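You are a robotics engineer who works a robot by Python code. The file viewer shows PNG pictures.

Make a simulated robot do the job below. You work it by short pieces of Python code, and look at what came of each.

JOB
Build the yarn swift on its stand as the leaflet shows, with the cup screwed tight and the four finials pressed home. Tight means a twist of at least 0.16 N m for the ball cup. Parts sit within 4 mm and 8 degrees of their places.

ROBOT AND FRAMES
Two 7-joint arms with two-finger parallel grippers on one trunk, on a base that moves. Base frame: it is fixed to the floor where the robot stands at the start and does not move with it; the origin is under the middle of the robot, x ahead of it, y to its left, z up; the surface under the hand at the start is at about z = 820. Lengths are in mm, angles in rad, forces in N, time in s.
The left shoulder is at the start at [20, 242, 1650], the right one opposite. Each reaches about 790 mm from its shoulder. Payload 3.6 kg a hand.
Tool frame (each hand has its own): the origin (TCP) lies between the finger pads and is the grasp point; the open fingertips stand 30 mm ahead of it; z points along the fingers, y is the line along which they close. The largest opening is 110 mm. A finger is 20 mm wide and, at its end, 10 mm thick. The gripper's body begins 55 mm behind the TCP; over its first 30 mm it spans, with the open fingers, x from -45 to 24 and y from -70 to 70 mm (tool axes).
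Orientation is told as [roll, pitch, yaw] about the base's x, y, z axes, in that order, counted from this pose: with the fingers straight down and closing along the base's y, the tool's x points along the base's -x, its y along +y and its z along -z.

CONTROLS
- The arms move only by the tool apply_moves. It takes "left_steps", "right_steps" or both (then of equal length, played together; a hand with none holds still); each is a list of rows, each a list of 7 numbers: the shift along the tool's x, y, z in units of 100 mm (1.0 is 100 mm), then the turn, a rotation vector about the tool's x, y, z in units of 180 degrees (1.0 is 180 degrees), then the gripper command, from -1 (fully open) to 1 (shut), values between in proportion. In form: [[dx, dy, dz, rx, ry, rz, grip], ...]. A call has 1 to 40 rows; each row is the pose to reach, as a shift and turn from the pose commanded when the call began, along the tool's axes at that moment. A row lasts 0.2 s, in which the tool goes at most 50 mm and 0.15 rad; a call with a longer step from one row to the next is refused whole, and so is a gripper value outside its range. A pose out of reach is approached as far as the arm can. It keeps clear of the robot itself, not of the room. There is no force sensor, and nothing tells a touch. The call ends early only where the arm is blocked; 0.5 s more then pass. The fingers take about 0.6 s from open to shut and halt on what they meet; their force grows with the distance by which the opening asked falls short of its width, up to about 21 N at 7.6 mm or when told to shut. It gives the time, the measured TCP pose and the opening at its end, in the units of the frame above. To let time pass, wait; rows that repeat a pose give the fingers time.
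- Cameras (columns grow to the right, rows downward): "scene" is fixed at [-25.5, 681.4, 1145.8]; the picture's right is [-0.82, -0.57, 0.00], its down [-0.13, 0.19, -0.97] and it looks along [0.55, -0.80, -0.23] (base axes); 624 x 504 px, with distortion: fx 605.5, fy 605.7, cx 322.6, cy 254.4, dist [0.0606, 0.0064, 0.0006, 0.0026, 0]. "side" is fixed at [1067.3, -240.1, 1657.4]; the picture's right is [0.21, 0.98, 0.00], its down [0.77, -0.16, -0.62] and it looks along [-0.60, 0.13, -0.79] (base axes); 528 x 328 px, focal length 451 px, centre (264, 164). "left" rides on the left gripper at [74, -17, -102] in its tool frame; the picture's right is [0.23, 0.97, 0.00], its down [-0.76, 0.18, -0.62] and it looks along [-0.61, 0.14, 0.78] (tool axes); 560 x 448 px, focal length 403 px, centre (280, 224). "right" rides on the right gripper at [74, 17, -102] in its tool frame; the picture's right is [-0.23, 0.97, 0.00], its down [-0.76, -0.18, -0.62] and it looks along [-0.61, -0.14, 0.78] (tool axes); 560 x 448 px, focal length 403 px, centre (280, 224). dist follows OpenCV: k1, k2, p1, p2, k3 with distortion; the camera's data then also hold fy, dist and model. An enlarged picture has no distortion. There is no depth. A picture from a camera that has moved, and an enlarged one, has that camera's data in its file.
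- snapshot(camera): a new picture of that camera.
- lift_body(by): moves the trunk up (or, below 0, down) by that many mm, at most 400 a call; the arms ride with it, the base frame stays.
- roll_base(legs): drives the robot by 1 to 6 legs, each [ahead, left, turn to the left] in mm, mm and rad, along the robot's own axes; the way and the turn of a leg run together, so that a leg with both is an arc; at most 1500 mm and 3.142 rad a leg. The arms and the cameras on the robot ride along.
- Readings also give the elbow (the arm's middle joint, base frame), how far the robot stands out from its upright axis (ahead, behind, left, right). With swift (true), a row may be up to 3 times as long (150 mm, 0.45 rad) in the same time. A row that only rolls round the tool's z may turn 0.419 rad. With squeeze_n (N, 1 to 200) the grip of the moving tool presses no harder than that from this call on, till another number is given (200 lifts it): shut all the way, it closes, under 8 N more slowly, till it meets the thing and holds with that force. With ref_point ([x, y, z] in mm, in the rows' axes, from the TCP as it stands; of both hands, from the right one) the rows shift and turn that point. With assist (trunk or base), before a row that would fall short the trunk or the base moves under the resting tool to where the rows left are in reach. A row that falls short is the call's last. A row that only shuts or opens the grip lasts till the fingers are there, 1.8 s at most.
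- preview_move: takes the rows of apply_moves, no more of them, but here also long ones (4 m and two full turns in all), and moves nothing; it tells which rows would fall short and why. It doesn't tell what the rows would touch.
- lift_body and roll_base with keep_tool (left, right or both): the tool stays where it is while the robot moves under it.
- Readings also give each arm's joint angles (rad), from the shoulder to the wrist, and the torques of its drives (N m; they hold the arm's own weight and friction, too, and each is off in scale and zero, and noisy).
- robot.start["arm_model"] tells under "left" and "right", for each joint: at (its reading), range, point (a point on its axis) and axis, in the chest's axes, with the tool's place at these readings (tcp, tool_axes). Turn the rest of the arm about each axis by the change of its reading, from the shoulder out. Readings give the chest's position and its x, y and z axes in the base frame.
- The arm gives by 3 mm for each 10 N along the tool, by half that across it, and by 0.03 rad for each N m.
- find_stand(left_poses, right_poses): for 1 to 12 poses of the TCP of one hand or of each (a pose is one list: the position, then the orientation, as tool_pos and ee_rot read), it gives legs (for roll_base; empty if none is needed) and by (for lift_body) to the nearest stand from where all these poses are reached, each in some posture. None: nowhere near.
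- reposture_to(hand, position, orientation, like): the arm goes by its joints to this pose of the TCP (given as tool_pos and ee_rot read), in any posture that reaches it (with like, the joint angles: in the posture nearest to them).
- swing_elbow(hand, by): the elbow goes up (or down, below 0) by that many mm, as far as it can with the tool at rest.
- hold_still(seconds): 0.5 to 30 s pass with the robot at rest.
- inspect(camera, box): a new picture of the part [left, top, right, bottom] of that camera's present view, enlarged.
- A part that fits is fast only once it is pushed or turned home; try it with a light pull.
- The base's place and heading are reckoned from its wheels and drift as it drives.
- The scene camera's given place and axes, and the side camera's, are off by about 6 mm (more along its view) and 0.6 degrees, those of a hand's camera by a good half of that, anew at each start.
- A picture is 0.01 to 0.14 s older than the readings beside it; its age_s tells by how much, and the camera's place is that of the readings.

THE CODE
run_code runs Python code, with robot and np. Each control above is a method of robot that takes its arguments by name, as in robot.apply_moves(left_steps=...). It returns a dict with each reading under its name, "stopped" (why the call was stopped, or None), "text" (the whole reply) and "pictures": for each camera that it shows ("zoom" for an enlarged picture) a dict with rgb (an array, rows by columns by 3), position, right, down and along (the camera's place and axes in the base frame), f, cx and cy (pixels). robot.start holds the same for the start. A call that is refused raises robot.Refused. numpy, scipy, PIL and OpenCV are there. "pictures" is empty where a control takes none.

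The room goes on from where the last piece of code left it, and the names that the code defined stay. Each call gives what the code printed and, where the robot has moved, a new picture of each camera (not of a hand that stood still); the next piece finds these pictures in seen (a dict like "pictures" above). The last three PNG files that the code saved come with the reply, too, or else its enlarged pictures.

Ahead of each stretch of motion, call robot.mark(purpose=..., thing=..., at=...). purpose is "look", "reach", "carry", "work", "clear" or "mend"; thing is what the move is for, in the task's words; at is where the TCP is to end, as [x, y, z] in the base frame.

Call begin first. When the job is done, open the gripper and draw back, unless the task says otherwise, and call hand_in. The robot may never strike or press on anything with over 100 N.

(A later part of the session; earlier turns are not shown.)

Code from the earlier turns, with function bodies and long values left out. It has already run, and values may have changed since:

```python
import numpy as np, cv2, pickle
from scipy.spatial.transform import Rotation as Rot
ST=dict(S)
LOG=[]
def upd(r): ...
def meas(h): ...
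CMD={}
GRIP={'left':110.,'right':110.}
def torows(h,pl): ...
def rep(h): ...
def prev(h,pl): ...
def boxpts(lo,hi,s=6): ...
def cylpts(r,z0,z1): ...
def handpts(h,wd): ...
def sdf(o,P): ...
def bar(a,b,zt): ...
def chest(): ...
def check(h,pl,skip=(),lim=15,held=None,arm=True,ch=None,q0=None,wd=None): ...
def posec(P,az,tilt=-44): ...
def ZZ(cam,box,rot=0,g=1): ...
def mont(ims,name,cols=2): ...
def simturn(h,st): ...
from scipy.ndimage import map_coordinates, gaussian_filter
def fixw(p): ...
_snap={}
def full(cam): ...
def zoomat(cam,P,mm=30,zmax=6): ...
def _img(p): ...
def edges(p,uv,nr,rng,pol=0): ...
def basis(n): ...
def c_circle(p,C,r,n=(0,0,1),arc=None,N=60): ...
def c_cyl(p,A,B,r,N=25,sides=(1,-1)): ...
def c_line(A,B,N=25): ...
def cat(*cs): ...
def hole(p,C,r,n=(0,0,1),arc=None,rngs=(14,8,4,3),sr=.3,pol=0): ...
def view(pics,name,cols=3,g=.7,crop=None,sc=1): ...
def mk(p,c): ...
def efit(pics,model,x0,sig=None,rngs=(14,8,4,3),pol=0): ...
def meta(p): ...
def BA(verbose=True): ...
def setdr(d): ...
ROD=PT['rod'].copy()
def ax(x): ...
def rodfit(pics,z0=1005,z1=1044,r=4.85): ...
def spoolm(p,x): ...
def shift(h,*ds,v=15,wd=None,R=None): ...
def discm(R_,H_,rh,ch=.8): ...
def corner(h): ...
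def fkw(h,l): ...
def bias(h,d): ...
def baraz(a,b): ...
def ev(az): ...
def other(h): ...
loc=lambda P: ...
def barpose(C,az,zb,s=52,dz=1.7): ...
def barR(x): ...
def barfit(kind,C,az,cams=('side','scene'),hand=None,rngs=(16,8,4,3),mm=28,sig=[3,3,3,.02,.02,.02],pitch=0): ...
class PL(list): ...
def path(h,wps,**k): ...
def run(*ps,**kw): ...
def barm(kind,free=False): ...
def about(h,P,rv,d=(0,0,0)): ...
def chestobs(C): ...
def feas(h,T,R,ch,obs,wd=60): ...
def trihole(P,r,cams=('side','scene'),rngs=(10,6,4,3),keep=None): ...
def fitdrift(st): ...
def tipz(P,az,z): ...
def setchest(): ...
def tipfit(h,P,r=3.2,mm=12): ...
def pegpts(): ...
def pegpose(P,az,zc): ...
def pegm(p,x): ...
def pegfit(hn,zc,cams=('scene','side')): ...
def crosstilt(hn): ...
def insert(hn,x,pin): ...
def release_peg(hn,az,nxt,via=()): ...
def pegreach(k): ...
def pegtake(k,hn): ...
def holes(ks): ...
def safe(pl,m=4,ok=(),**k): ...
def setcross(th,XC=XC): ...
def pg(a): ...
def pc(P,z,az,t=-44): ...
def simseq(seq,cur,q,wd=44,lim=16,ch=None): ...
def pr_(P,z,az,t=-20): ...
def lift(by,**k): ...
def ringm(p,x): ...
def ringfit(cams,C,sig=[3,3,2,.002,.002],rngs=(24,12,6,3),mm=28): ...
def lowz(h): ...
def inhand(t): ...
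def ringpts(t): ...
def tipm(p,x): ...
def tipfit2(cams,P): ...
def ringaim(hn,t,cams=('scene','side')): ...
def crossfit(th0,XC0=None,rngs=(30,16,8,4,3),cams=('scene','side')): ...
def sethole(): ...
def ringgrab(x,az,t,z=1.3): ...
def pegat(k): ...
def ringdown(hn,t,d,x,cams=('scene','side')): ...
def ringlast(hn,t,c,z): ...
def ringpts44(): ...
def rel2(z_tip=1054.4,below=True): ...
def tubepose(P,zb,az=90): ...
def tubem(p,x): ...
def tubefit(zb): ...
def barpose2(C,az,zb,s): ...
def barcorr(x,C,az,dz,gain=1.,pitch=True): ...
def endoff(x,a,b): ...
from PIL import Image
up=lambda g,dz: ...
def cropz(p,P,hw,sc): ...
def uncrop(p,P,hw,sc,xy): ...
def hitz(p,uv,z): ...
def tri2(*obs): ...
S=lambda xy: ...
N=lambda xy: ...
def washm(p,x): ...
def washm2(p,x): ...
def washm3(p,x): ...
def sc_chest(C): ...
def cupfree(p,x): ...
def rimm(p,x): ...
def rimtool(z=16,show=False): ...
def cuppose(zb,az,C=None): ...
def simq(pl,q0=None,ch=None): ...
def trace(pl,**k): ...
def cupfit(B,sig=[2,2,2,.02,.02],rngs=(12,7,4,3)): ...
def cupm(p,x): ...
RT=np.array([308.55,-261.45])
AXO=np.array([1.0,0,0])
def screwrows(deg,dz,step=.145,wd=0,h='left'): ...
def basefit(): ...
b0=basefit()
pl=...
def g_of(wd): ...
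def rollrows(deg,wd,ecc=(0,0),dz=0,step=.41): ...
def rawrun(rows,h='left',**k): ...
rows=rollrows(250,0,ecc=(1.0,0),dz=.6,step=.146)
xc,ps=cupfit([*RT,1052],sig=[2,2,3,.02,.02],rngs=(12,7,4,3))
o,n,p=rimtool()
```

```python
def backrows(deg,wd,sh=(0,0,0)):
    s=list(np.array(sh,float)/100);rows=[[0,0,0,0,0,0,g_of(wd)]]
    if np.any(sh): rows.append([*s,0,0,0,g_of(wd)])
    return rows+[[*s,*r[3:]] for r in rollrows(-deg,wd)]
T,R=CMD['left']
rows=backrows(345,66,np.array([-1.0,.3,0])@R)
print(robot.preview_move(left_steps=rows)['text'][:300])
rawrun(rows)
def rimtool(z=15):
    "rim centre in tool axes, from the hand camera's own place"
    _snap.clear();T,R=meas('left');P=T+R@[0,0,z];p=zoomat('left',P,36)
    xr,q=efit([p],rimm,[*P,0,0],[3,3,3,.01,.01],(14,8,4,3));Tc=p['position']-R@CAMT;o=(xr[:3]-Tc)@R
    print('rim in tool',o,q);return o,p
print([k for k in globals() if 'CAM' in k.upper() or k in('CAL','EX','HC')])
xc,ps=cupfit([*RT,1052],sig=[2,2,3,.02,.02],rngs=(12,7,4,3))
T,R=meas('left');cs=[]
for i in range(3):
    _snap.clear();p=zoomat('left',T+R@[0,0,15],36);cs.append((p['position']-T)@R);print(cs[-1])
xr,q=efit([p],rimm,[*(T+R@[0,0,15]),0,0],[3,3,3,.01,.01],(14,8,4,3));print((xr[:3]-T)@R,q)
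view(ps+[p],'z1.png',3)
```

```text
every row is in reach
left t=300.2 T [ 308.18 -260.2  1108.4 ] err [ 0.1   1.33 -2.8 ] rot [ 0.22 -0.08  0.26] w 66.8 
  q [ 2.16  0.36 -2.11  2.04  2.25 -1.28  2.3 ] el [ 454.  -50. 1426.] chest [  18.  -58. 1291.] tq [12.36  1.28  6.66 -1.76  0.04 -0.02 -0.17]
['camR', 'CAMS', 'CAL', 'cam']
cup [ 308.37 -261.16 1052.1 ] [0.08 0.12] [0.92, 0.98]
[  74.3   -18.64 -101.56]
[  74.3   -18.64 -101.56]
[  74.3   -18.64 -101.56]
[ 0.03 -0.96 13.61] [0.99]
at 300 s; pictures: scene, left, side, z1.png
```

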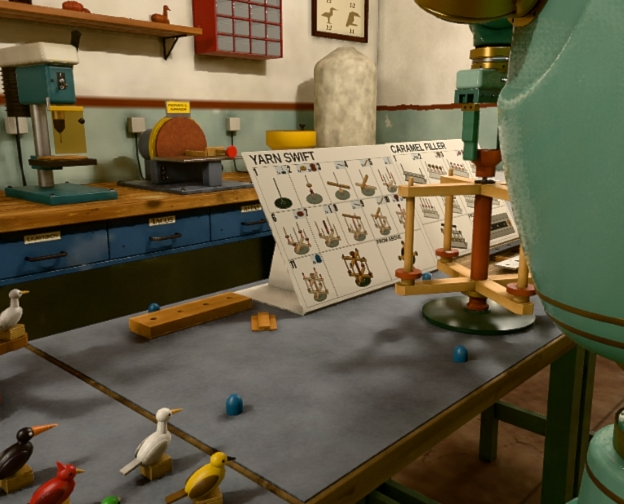

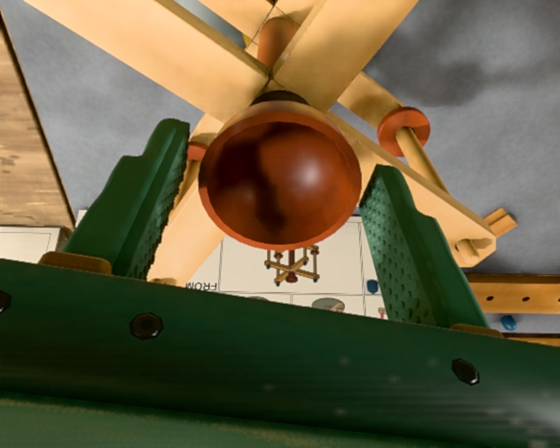

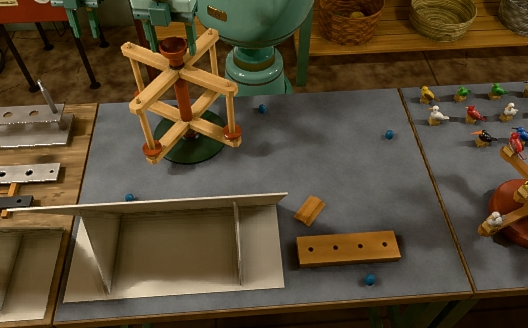

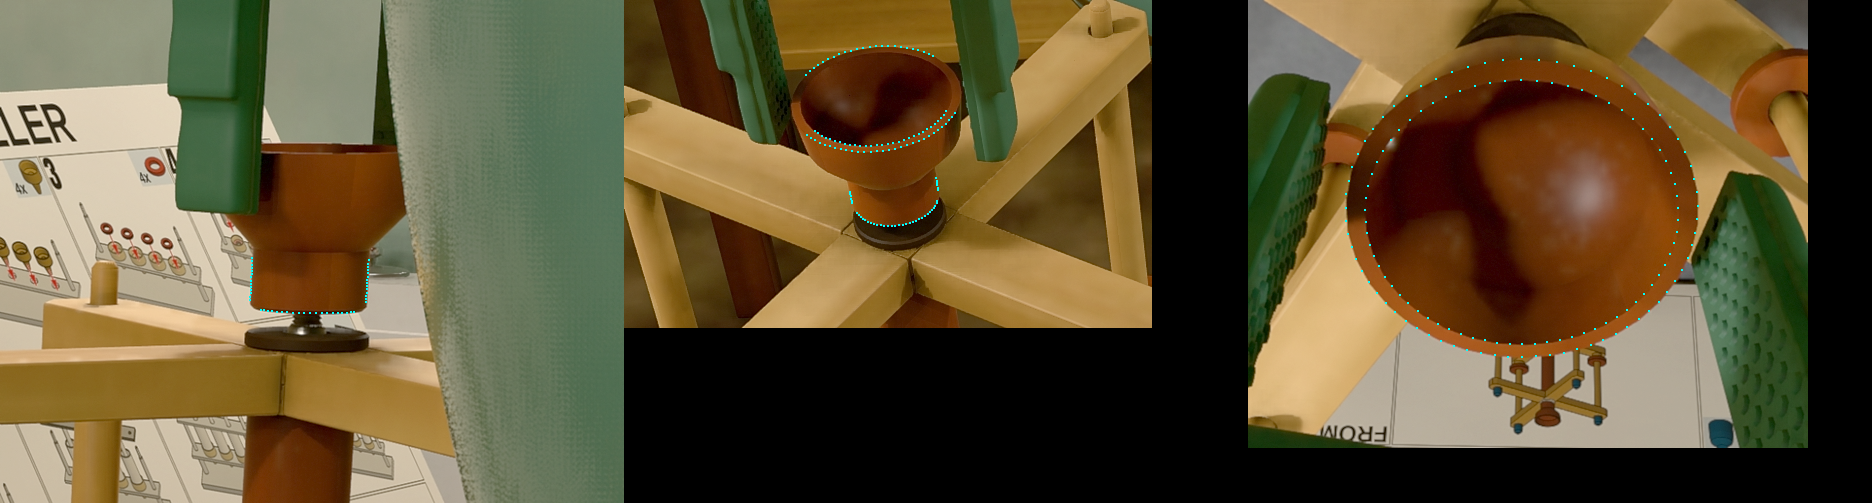

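```python
def strokerows(deg,sh=(0,0,0),step=.3,wd0=66):
    s=list(np.array(sh,float)/100);rows=[]
    if np.any(sh): rows.append([*s,0,0,0,g_of(61)])
    rows.append([*s,0,0,0,1])
    return rows+[[*s,*r[3:]] for r in rollrows(deg,0,step=step)]
rows=strokerows(350,(0,-.8,0))
t=robot.preview_move(left_steps=rows)['text'];print(t[:300])
assert 'every row' in t
rawrun(rows,squeeze_n=8)
xc,ps=cupfit([*RT,1051],sig=[2,2,3,.02,.02],rngs=(12,7,4,3))
view(ps,'z1.png',2)
```

```text
every row is in reach
left t=305.9 T [ 308.49 -260.5  1108.2 ] err [ 0.68  1.79 -3.  ] rot [ 0.04 -0.12 -0.46] w 55.6 
  q [ 1.23  0.39 -1.1   2.03  2.47 -2.68 -3.  ] el [ 469.  -51. 1182.] chest [  18.  -59. 1293.] tq [12.   -1.76  7.29  1.57 -0.16 -0.08 -0.23]
cup [ 308.38 -261.19 1050.92] [0.04 0.05] [0.92, 0.98]
at 306 s; pictures: scene, left, side, z1.png
```

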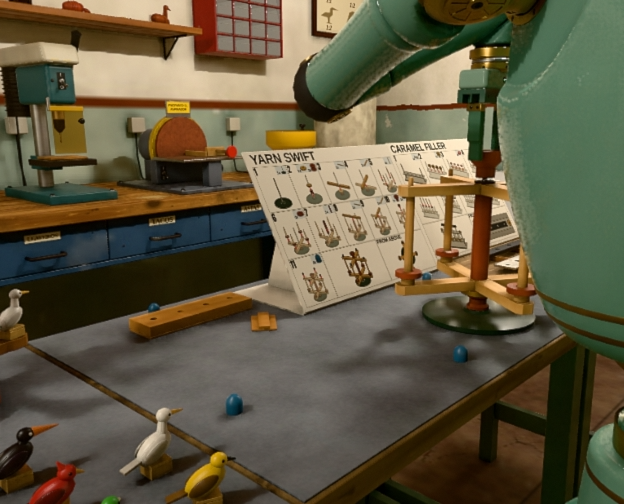

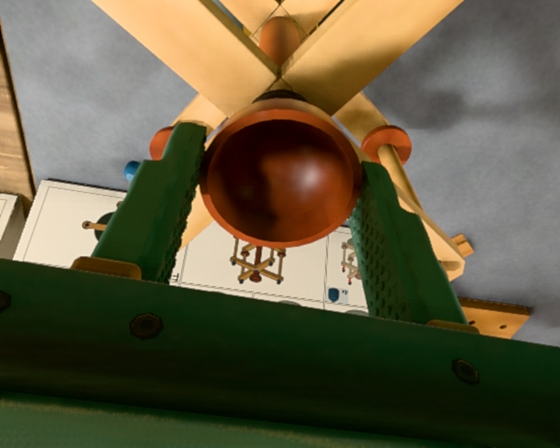

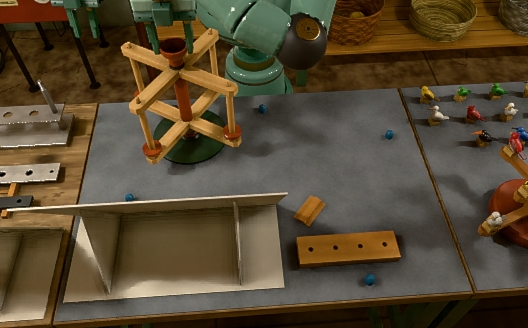

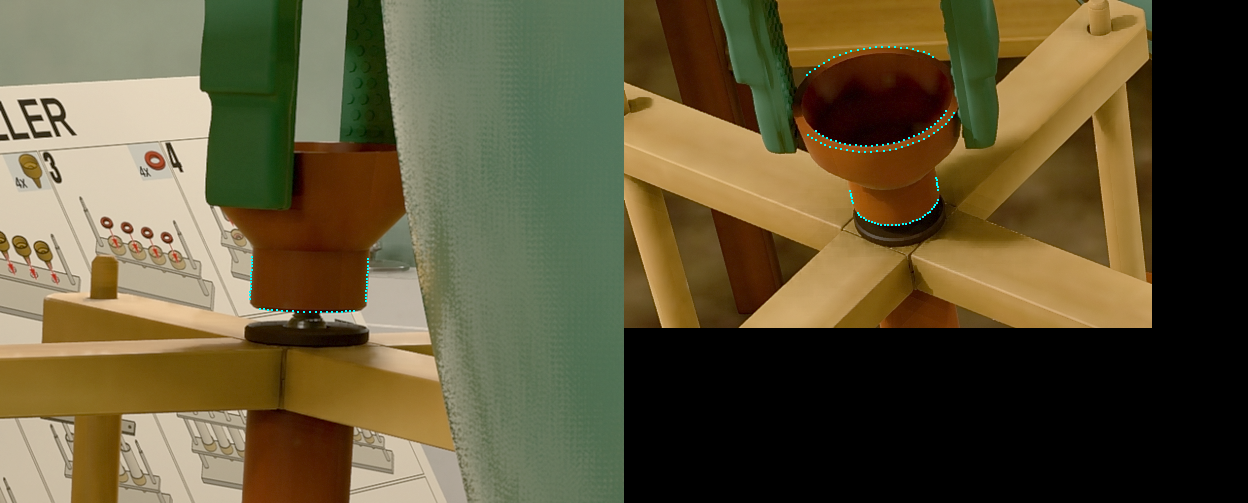

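```python
def cycle(back,fwd,dz,sq=8):
    rows=backrows(back,66,(0,0,dz));rawrun(rows)
    rows=strokerows(fwd)
    t=robot.preview_move(left_steps=rows)['text']
    assert 'every row' in t,t
    rawrun(rows,squeeze_n=sq)
cycle(356,350,1.0)
xc,ps=cupfit([*RT,1049.7],sig=[2,2,3,.02,.02],rngs=(8,5,3,3))
view(ps,'z1.png',2)
```

```text
left t=310.2 T [ 307.63 -262.52 1107.7 ] err [-0.18 -0.23 -2.5 ] rot [ 0.32 -0.37  0.45] w 66.3 
  q [ 2.15  0.35 -2.13  2.03  2.24 -1.25  2.4 ] el [ 454.  -50. 1431.] chest [  17.  -58. 1297.] tq [12.28  0.57  6.47 -2.07  0.    0.06 -0.15]
left t=315.8 T [ 307.92 -262.01 1108.4 ] err [ 0.11  0.28 -1.8 ] rot [-0.13 -0.28 -0.22] w 54.0 
  q [ 1.24  0.4  -1.11  2.04  2.43 -2.63 -2.94] el [ 470.  -51. 1189.] chest [  19.  -60. 1294.] tq [12.02 -0.64  6.41  2.13  0.32  0.36 -0.09]
cup [ 308.38 -261.16 1049.72] [0.02 0.11] [0.92, 0.95]
at 316 s; pictures: scene, left, side, z1.png
```

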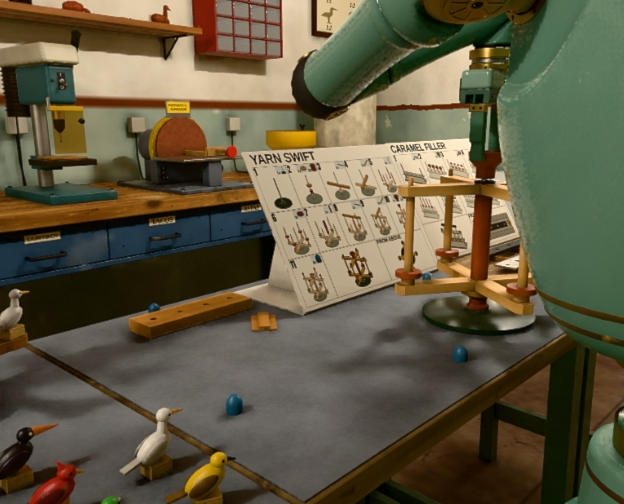

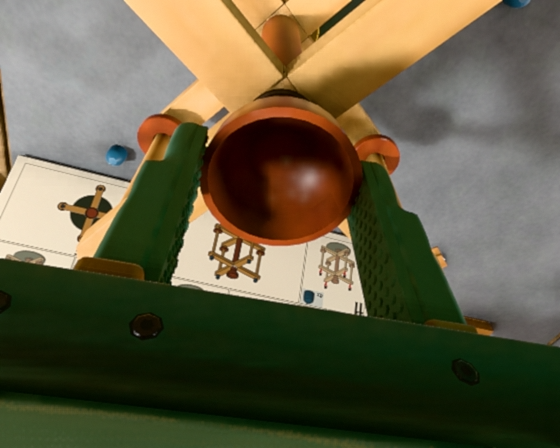

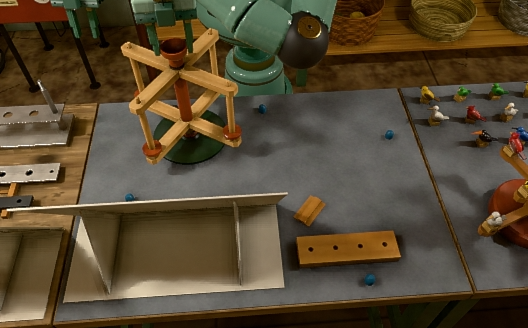

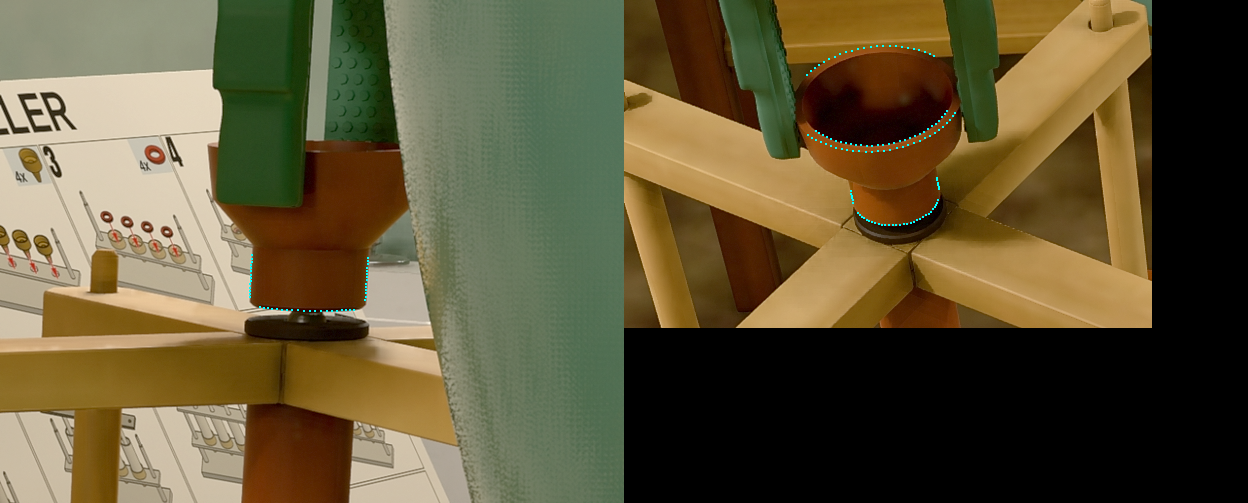

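```python
cycle(350,350,1.2)
xc,ps=cupfit([*RT,1048.5],sig=[2,2,3,.02,.02],rngs=(6,4,3,3))
a=cropz(ps[0],[*RT,1050],90,5).point(lambda v:255*(v/255)**.6);a.save('z1.png')
```

```text
left t=319.9 T [ 307.   -261.13 1105.7 ] err [-0.81  1.16 -3.3 ] rot [ 0.43 -0.17  0.1 ] w 66.0 
  q [ 2.16  0.35 -2.12  2.03  2.25 -1.26  2.39] el [ 455.  -51. 1428.] chest [  19.  -61. 1291.] tq [11.48  1.29  6.4  -1.44 -0.09 -0.07 -0.21]
left t=325.4 T [ 307.61 -261.52 1106.6 ] err [-0.2   0.77 -2.4 ] rot [ 0.32 -0.31 -0.22] w 52.8 
  q [ 1.23  0.39 -1.11  2.03  2.44 -2.65 -2.92] el [ 469.  -50. 1188.] chest [  19.  -57. 1294.] tq [12.55 -1.18  6.97  1.58 -0.18  0.   -0.21]
cup [ 308.4  -261.2  1048.51] [0.05 0.05] [0.88, 0.98]
at 325 s; pictures: scene, side, z1.png
```

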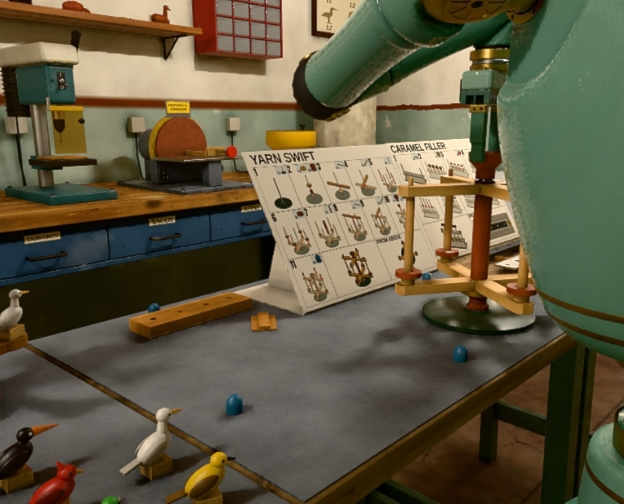

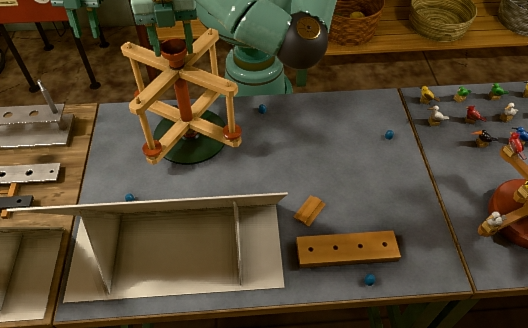

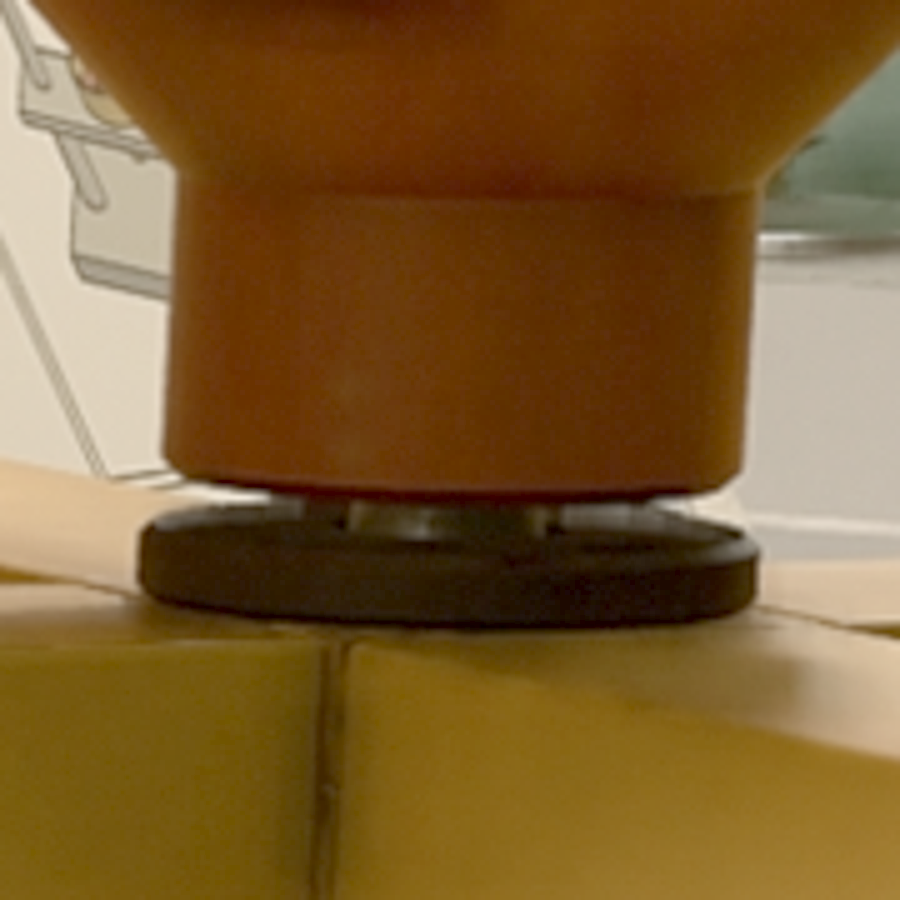

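```python
rawrun(backrows(350,66,(0,0,1.0)))
WG=52.6
rows=[[0,0,0,0,0,0,g_of(WG)]]+rollrows(200,WG,step=.3)
rawrun(rows,squeeze_n=8)
tot=200
xc,ps=cupfit([*RT,1047.8],sig=[2,2,3,.02,.02],rngs=(5,3,3))
print(tot,ST['left_joint torques'][6])
```

```text
left t=329.5 T [ 307.52 -261.82 1104.1 ] err [-0.29  0.47 -3.9 ] rot [ 0.26 -0.12  0.04] w 65.7 
  q [ 2.17  0.35 -2.13  2.04  2.25 -1.25  2.39] el [ 454.  -48. 1428.] chest [  20.  -59. 1291.] tq [11.57  0.67  6.46 -1.5  -0.08  0.04 -0.16]
left t=333.3 T [ 307.11 -261.43 1106.2 ] err [-0.7   0.86 -1.8 ] rot [-0.14 -0.32  0.07] w 54.6 
  q [ 1.63  0.49 -1.54  2.04  2.21 -1.96 -0.71] el [ 494.  -42. 1288.] chest [  20.  -59. 1290.] tq [12.77 -0.54  7.45  0.26 -0.08 -0.14 -0.37]
cup [ 308.39 -261.14 1048.34] [0.21 0.03] [0.73, 0.89]
200 -0.37
at 333 s; pictures: scene, left, side, 1468_zoom.png, 1470_zoom.png
```

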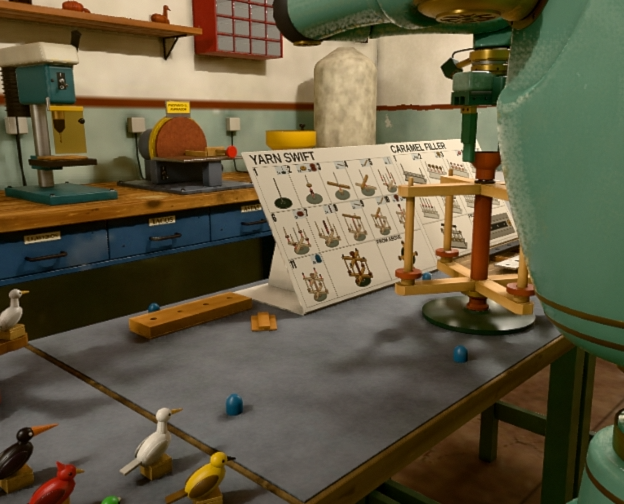

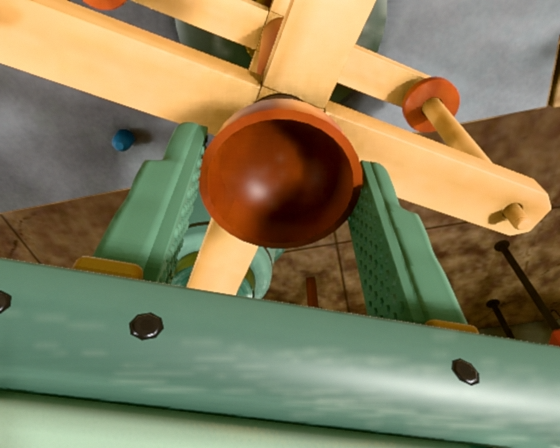

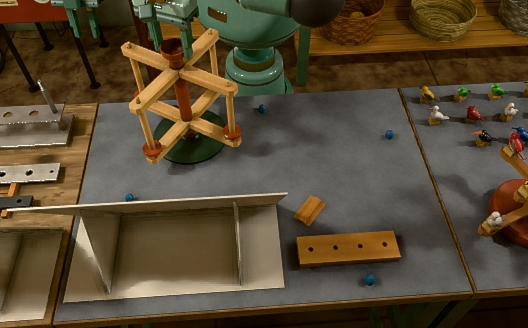

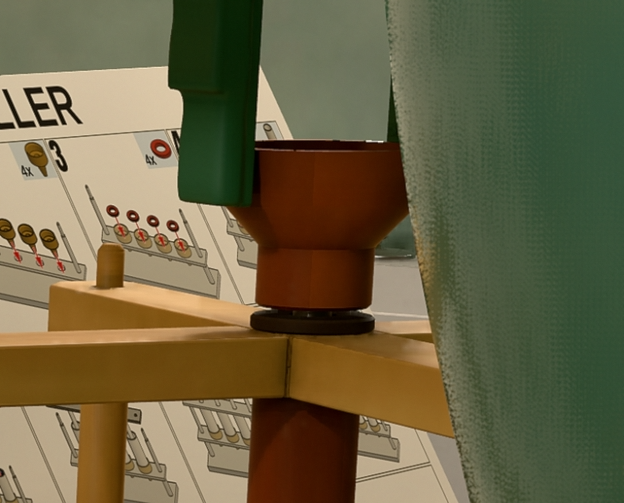

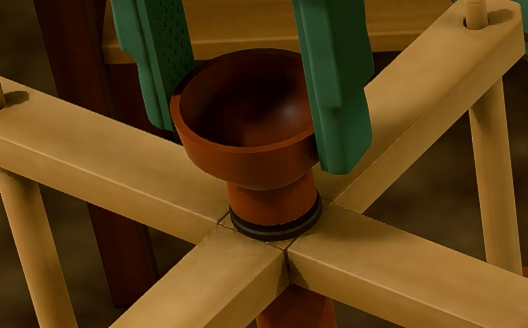

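```python
_snap.clear();b1=basefit()
def pair(a,b,name,g=.5):
    im=np.concatenate([np.concatenate([a[i]['rgb'],b[i]['rgb']],1) for i in(0,)],0);im2=np.concatenate([a[1]['rgb'],b[1]['rgb']],1)
    W=max(im.shape[1],im2.shape[1]);o=np.zeros((im.shape[0]+im2.shape[0],W,3),np.uint8);o[:im.shape[0],:im.shape[1]]=im;o[im.shape[0]:,:im2.shape[1]]=im2
    Image.fromarray((255*(o/255)**g).astype(np.uint8)).resize((int(W*1.4),int(o.shape[0]*1.4)),Image.BICUBIC).save(name)
pair(b0,b1,'z1.png')
j7=np.array([l['left_joint torques'][6] for l in LOG[-60:-1] if 'left_joint torques' in l]);print(j7.mean(),j7.std(),j7[-14:])
```

```text
-0.16864406779661023 0.03519715065117495 [-0.22 -0.18 -0.17 -0.16 -0.19 -0.2  -0.19 -0.17 -0.23 -0.15 -0.09 -0.21 -0.21 -0.16]
at 333 s; pictures: z1.png
```

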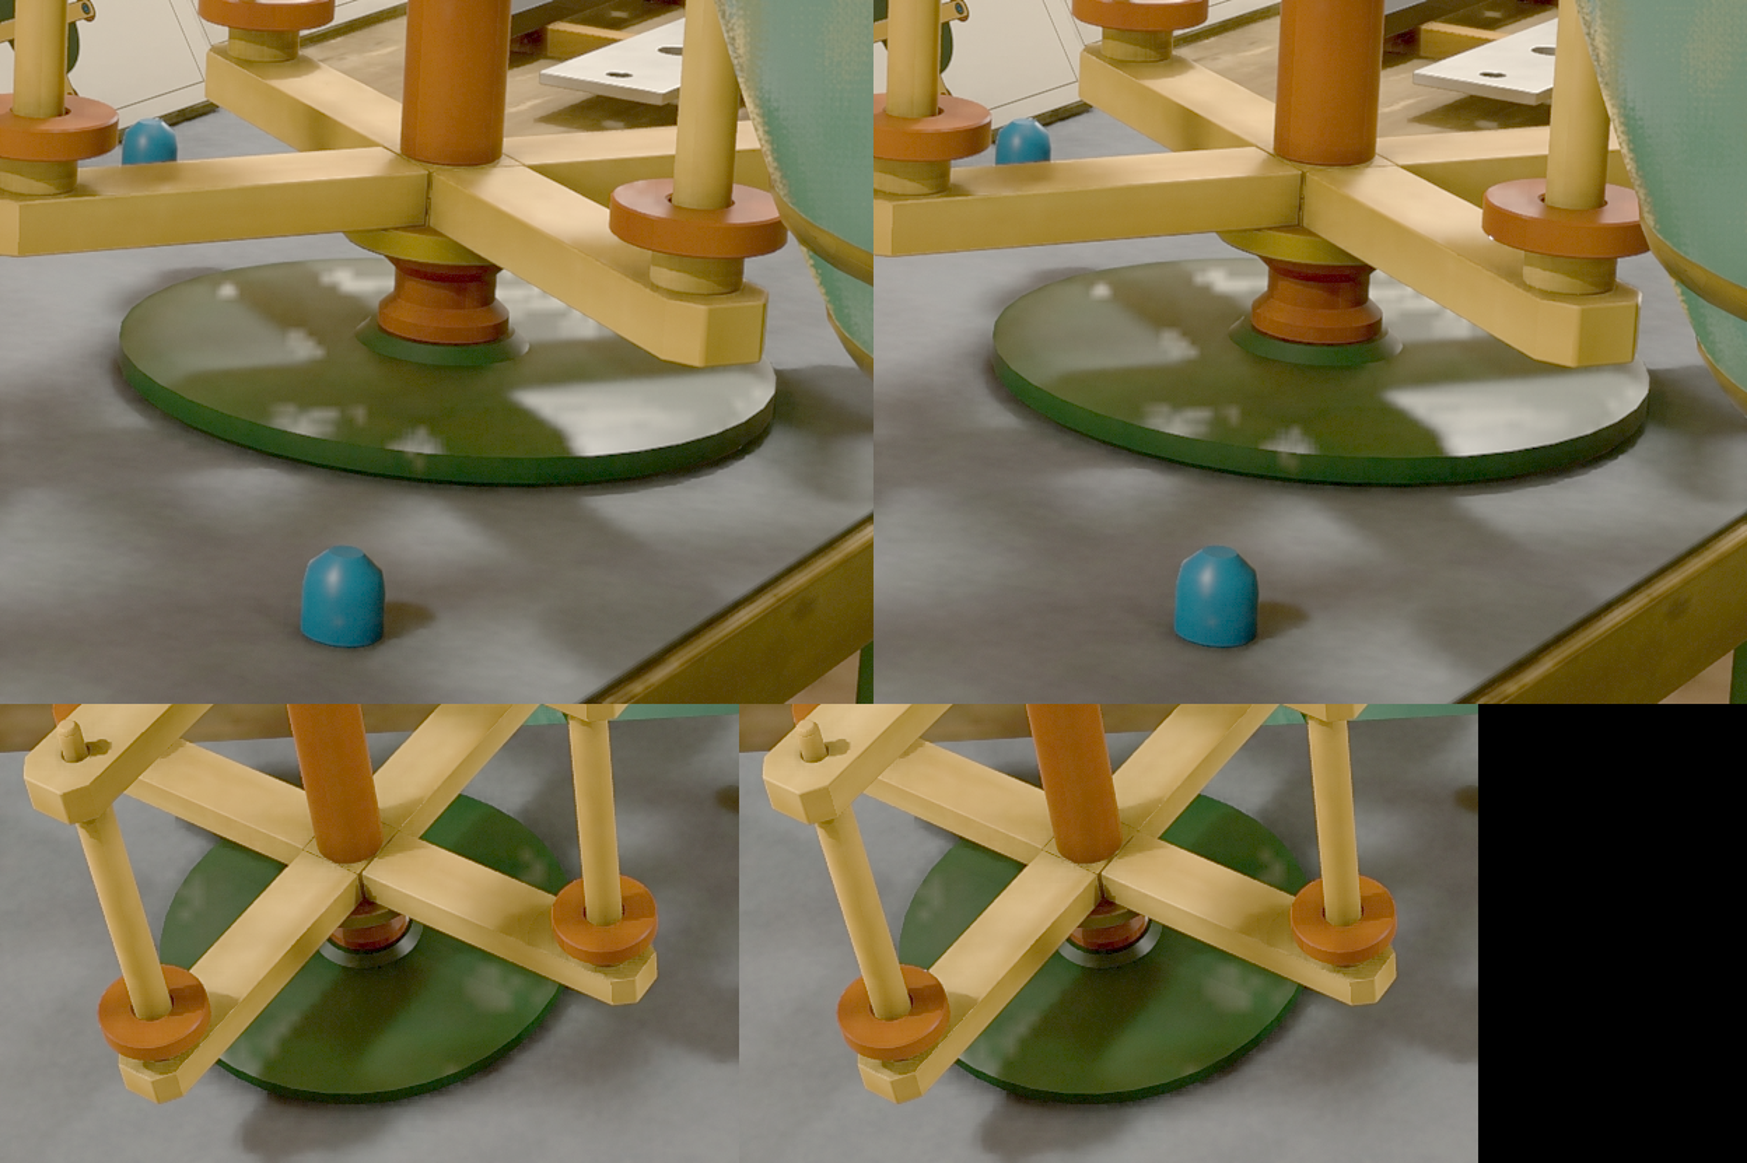

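```python
WG=49.4
rows=[[0,0,0,0,0,0,g_of(WG)]]+rollrows(24,WG,step=.11)
rawrun(rows,squeeze_n=15)
xc,ps=cupfit([*RT,1048.2],sig=[2,2,3,.02,.02],rngs=(5,3,3))
print(ST['left_joint torques'][6]+.169)
b2=basefit();pair(b1,b2,'z1.png')
```

```text
left t=335.3 T [ 307.53 -262.32 1105.8 ] err [-0.28 -0.03 -2.2 ] rot [ 0.1  -0.27 -0.11] w 53.9 
  q [ 1.57  0.48 -1.47  2.04  2.23 -2.04 -1.1 ] el [ 494.  -45. 1271.] chest [  20.  -60. 1290.] tq [11.95  0.36  7.39  1.11  0.18  0.12 -0.21]
cup [ 308.35 -261.   1048.38] [ 0.19 -0.17] [0.73, 0.79]
-0.04099999999999998
at 335 s; pictures: scene, left, side, z1.png
```

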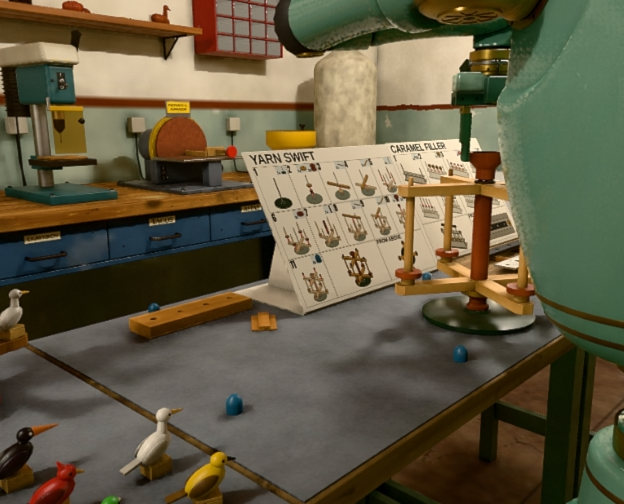

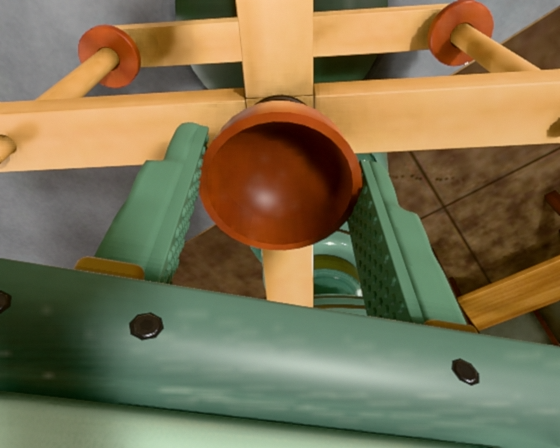

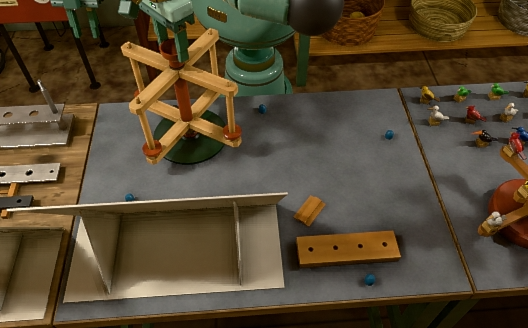

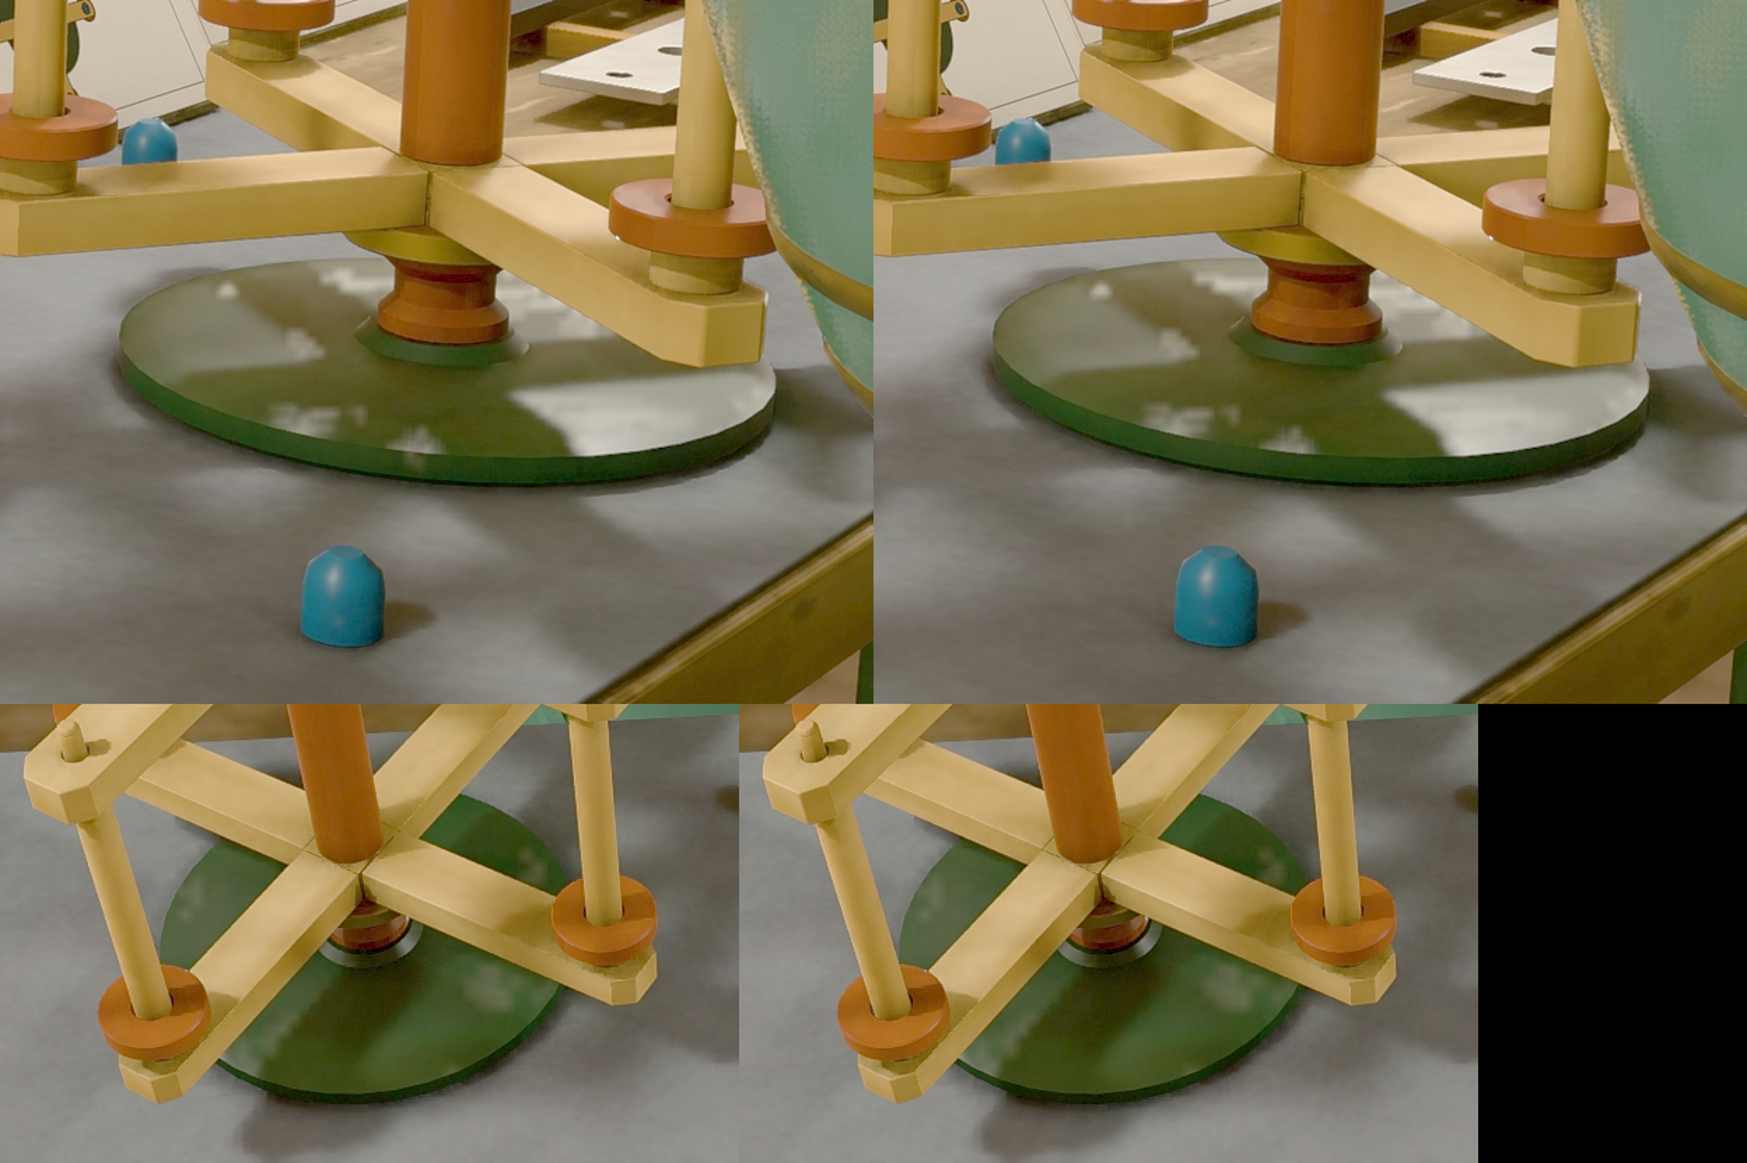

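```python
import glob,os
fs=sorted(glob.glob('*_zoom.png'),key=lambda s:int(s.split('_')[0]));print(os.getcwd(),fs[-12:])
def enh(rgb,box,sc=4):
    a=rgb[box[1]:box[3],box[0]:box[2]].astype(float).sum(2);a=np.log(a+5);h=a-gaussian_filter(a,5);h=gaussian_filter(h,(2.0,.4))
    return Image.fromarray(np.clip(128+h*2500,0,255).astype(np.uint8)).resize(((box[2]-box[0])*sc,(box[3]-box[1])*sc),Image.BICUBIC)
cands=glob.glob('/**/1468_zoom.png',recursive=False)+glob.glob('1468_zoom.png');print(cands)
Image.fromarray(ps[0]['rgb']).save('z2.png')
enh(ps[0]['rgb'],(190,130,420,330)).save('z1.png')
```

```text
/workdir/runs/start0 []
[]
at 335 s; pictures: z2.png, z1.png
```

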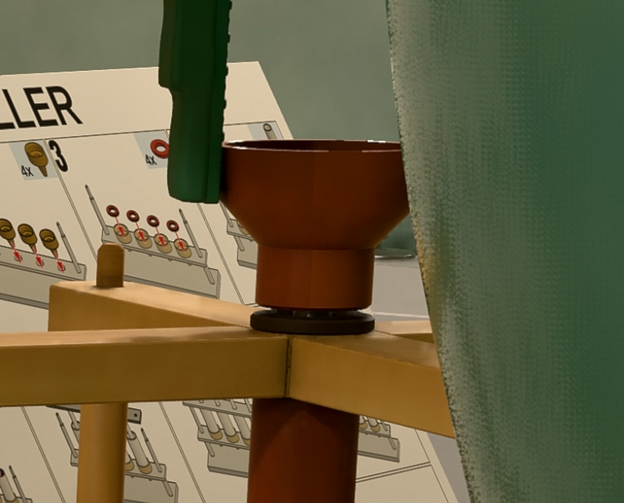

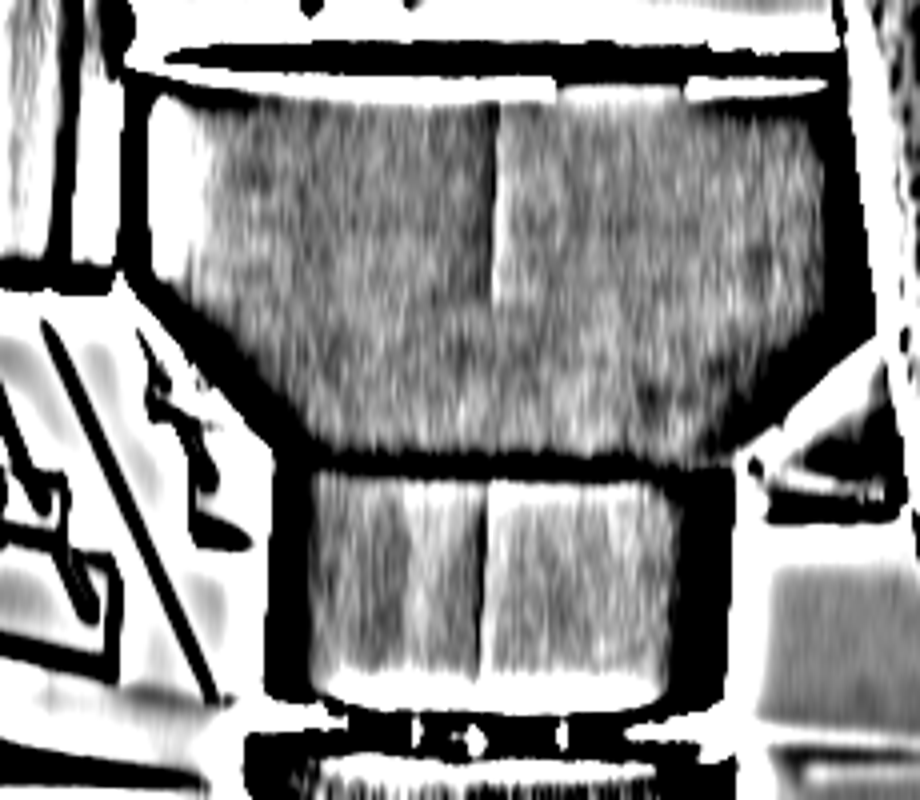

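```python
print(os.listdir('.')[:20],len(os.listdir('.')))
r=robot.inspect(camera='scene',box=[440,120,530,200]);print(r['text'][:600],r.keys(),r['pictures']['zoom'].keys())
```

```text
['geo.py', 'now.json', '.link', 'mot.py', '.new', '.mark', 'kin.py', '.shown', 'z3.png', 'z1.png', 'vis.py', 'f_left.png', 'printed.txt', 'pics', 'z2.png', 'f_right.png'] 16
6.31 times; it has an f, cx and cy of its own dict_keys(['stopped', 'text', '6.31 times; it has an f, cx and cy of its own', 'pictures']) dict_keys(['position', 'right', 'down', 'along', 'f', 'cx', 'cy', 'age_s', 'rgb'])
at 335 s; pictures: 1484_zoom.png
```

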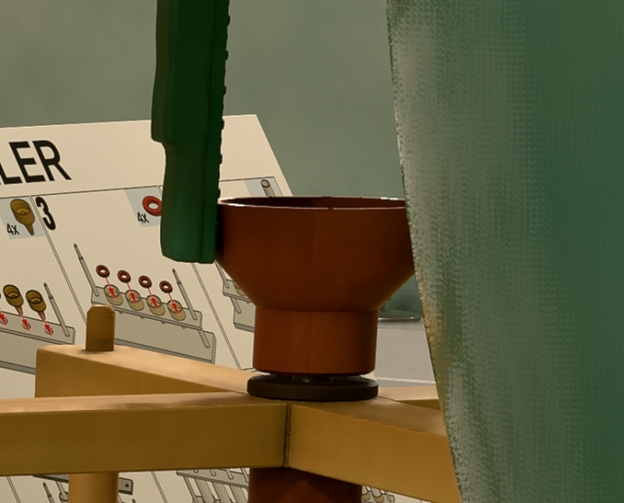

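```python
fs=sorted([f for f in os.listdir('pics') if f.endswith('.png')],key=lambda s:int(s.split('_')[0]) if s.split('_')[0].isdigit() else -1);print(fs[-45:])
A=np.array(Image.open('pics/1468_zoom.png').convert('RGB'))
im=Image.new('RGB',(1840,1500))
for i,rgb in enumerate((A,ps[0]['rgb'])):
    im.paste(enh(rgb,(190,130,420,330)).convert('RGB'),(920*i,0))
    im.paste(Image.fromarray(rgb[130:305,190:420]).point(lambda v:min(255,255*(v/160)**.6)).resize((920,700),Image.BICUBIC),(920*i,800))
im.save('z1.png')
```

```text
['1446_side.png', '1447_zoom.png', '1448_scene.png', '1448_right.png', '1448_left.png', '1448_side.png', '1452_scene.png', '1453_zoom.png', '1454_side.png', '1455_zoom.png', '1456_left.png', '1456_right.png', '1456_scene.png', '1456_side.png', '1460_scene.png', '1461_zoom.png', '1462_side.png', '1463_zoom.png', '1464_side.png', '1464_left.png', '1464_scene.png', '1464_right.png', '1467_scene.png', '1468_zoom.png', '1469_side.png', '1470_zoom.png', '1471_left.png', '1471_side.png', '1471_right.png', '1471_scene.png', '1472_scene.png', '1473_zoom.png', '1474_side.png', '1475_zoom.png', '1477_scene.png', '1478_zoom.png', '1479_side.png', '1480_zoom.png', '1481_zoom.png', '1482_zoom.png', '1483_left.png', '1483_right.png', '1483_side.png', '1483_scene.png', '1484_zoom.png']
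at 335 s; pictures: z1.png
```

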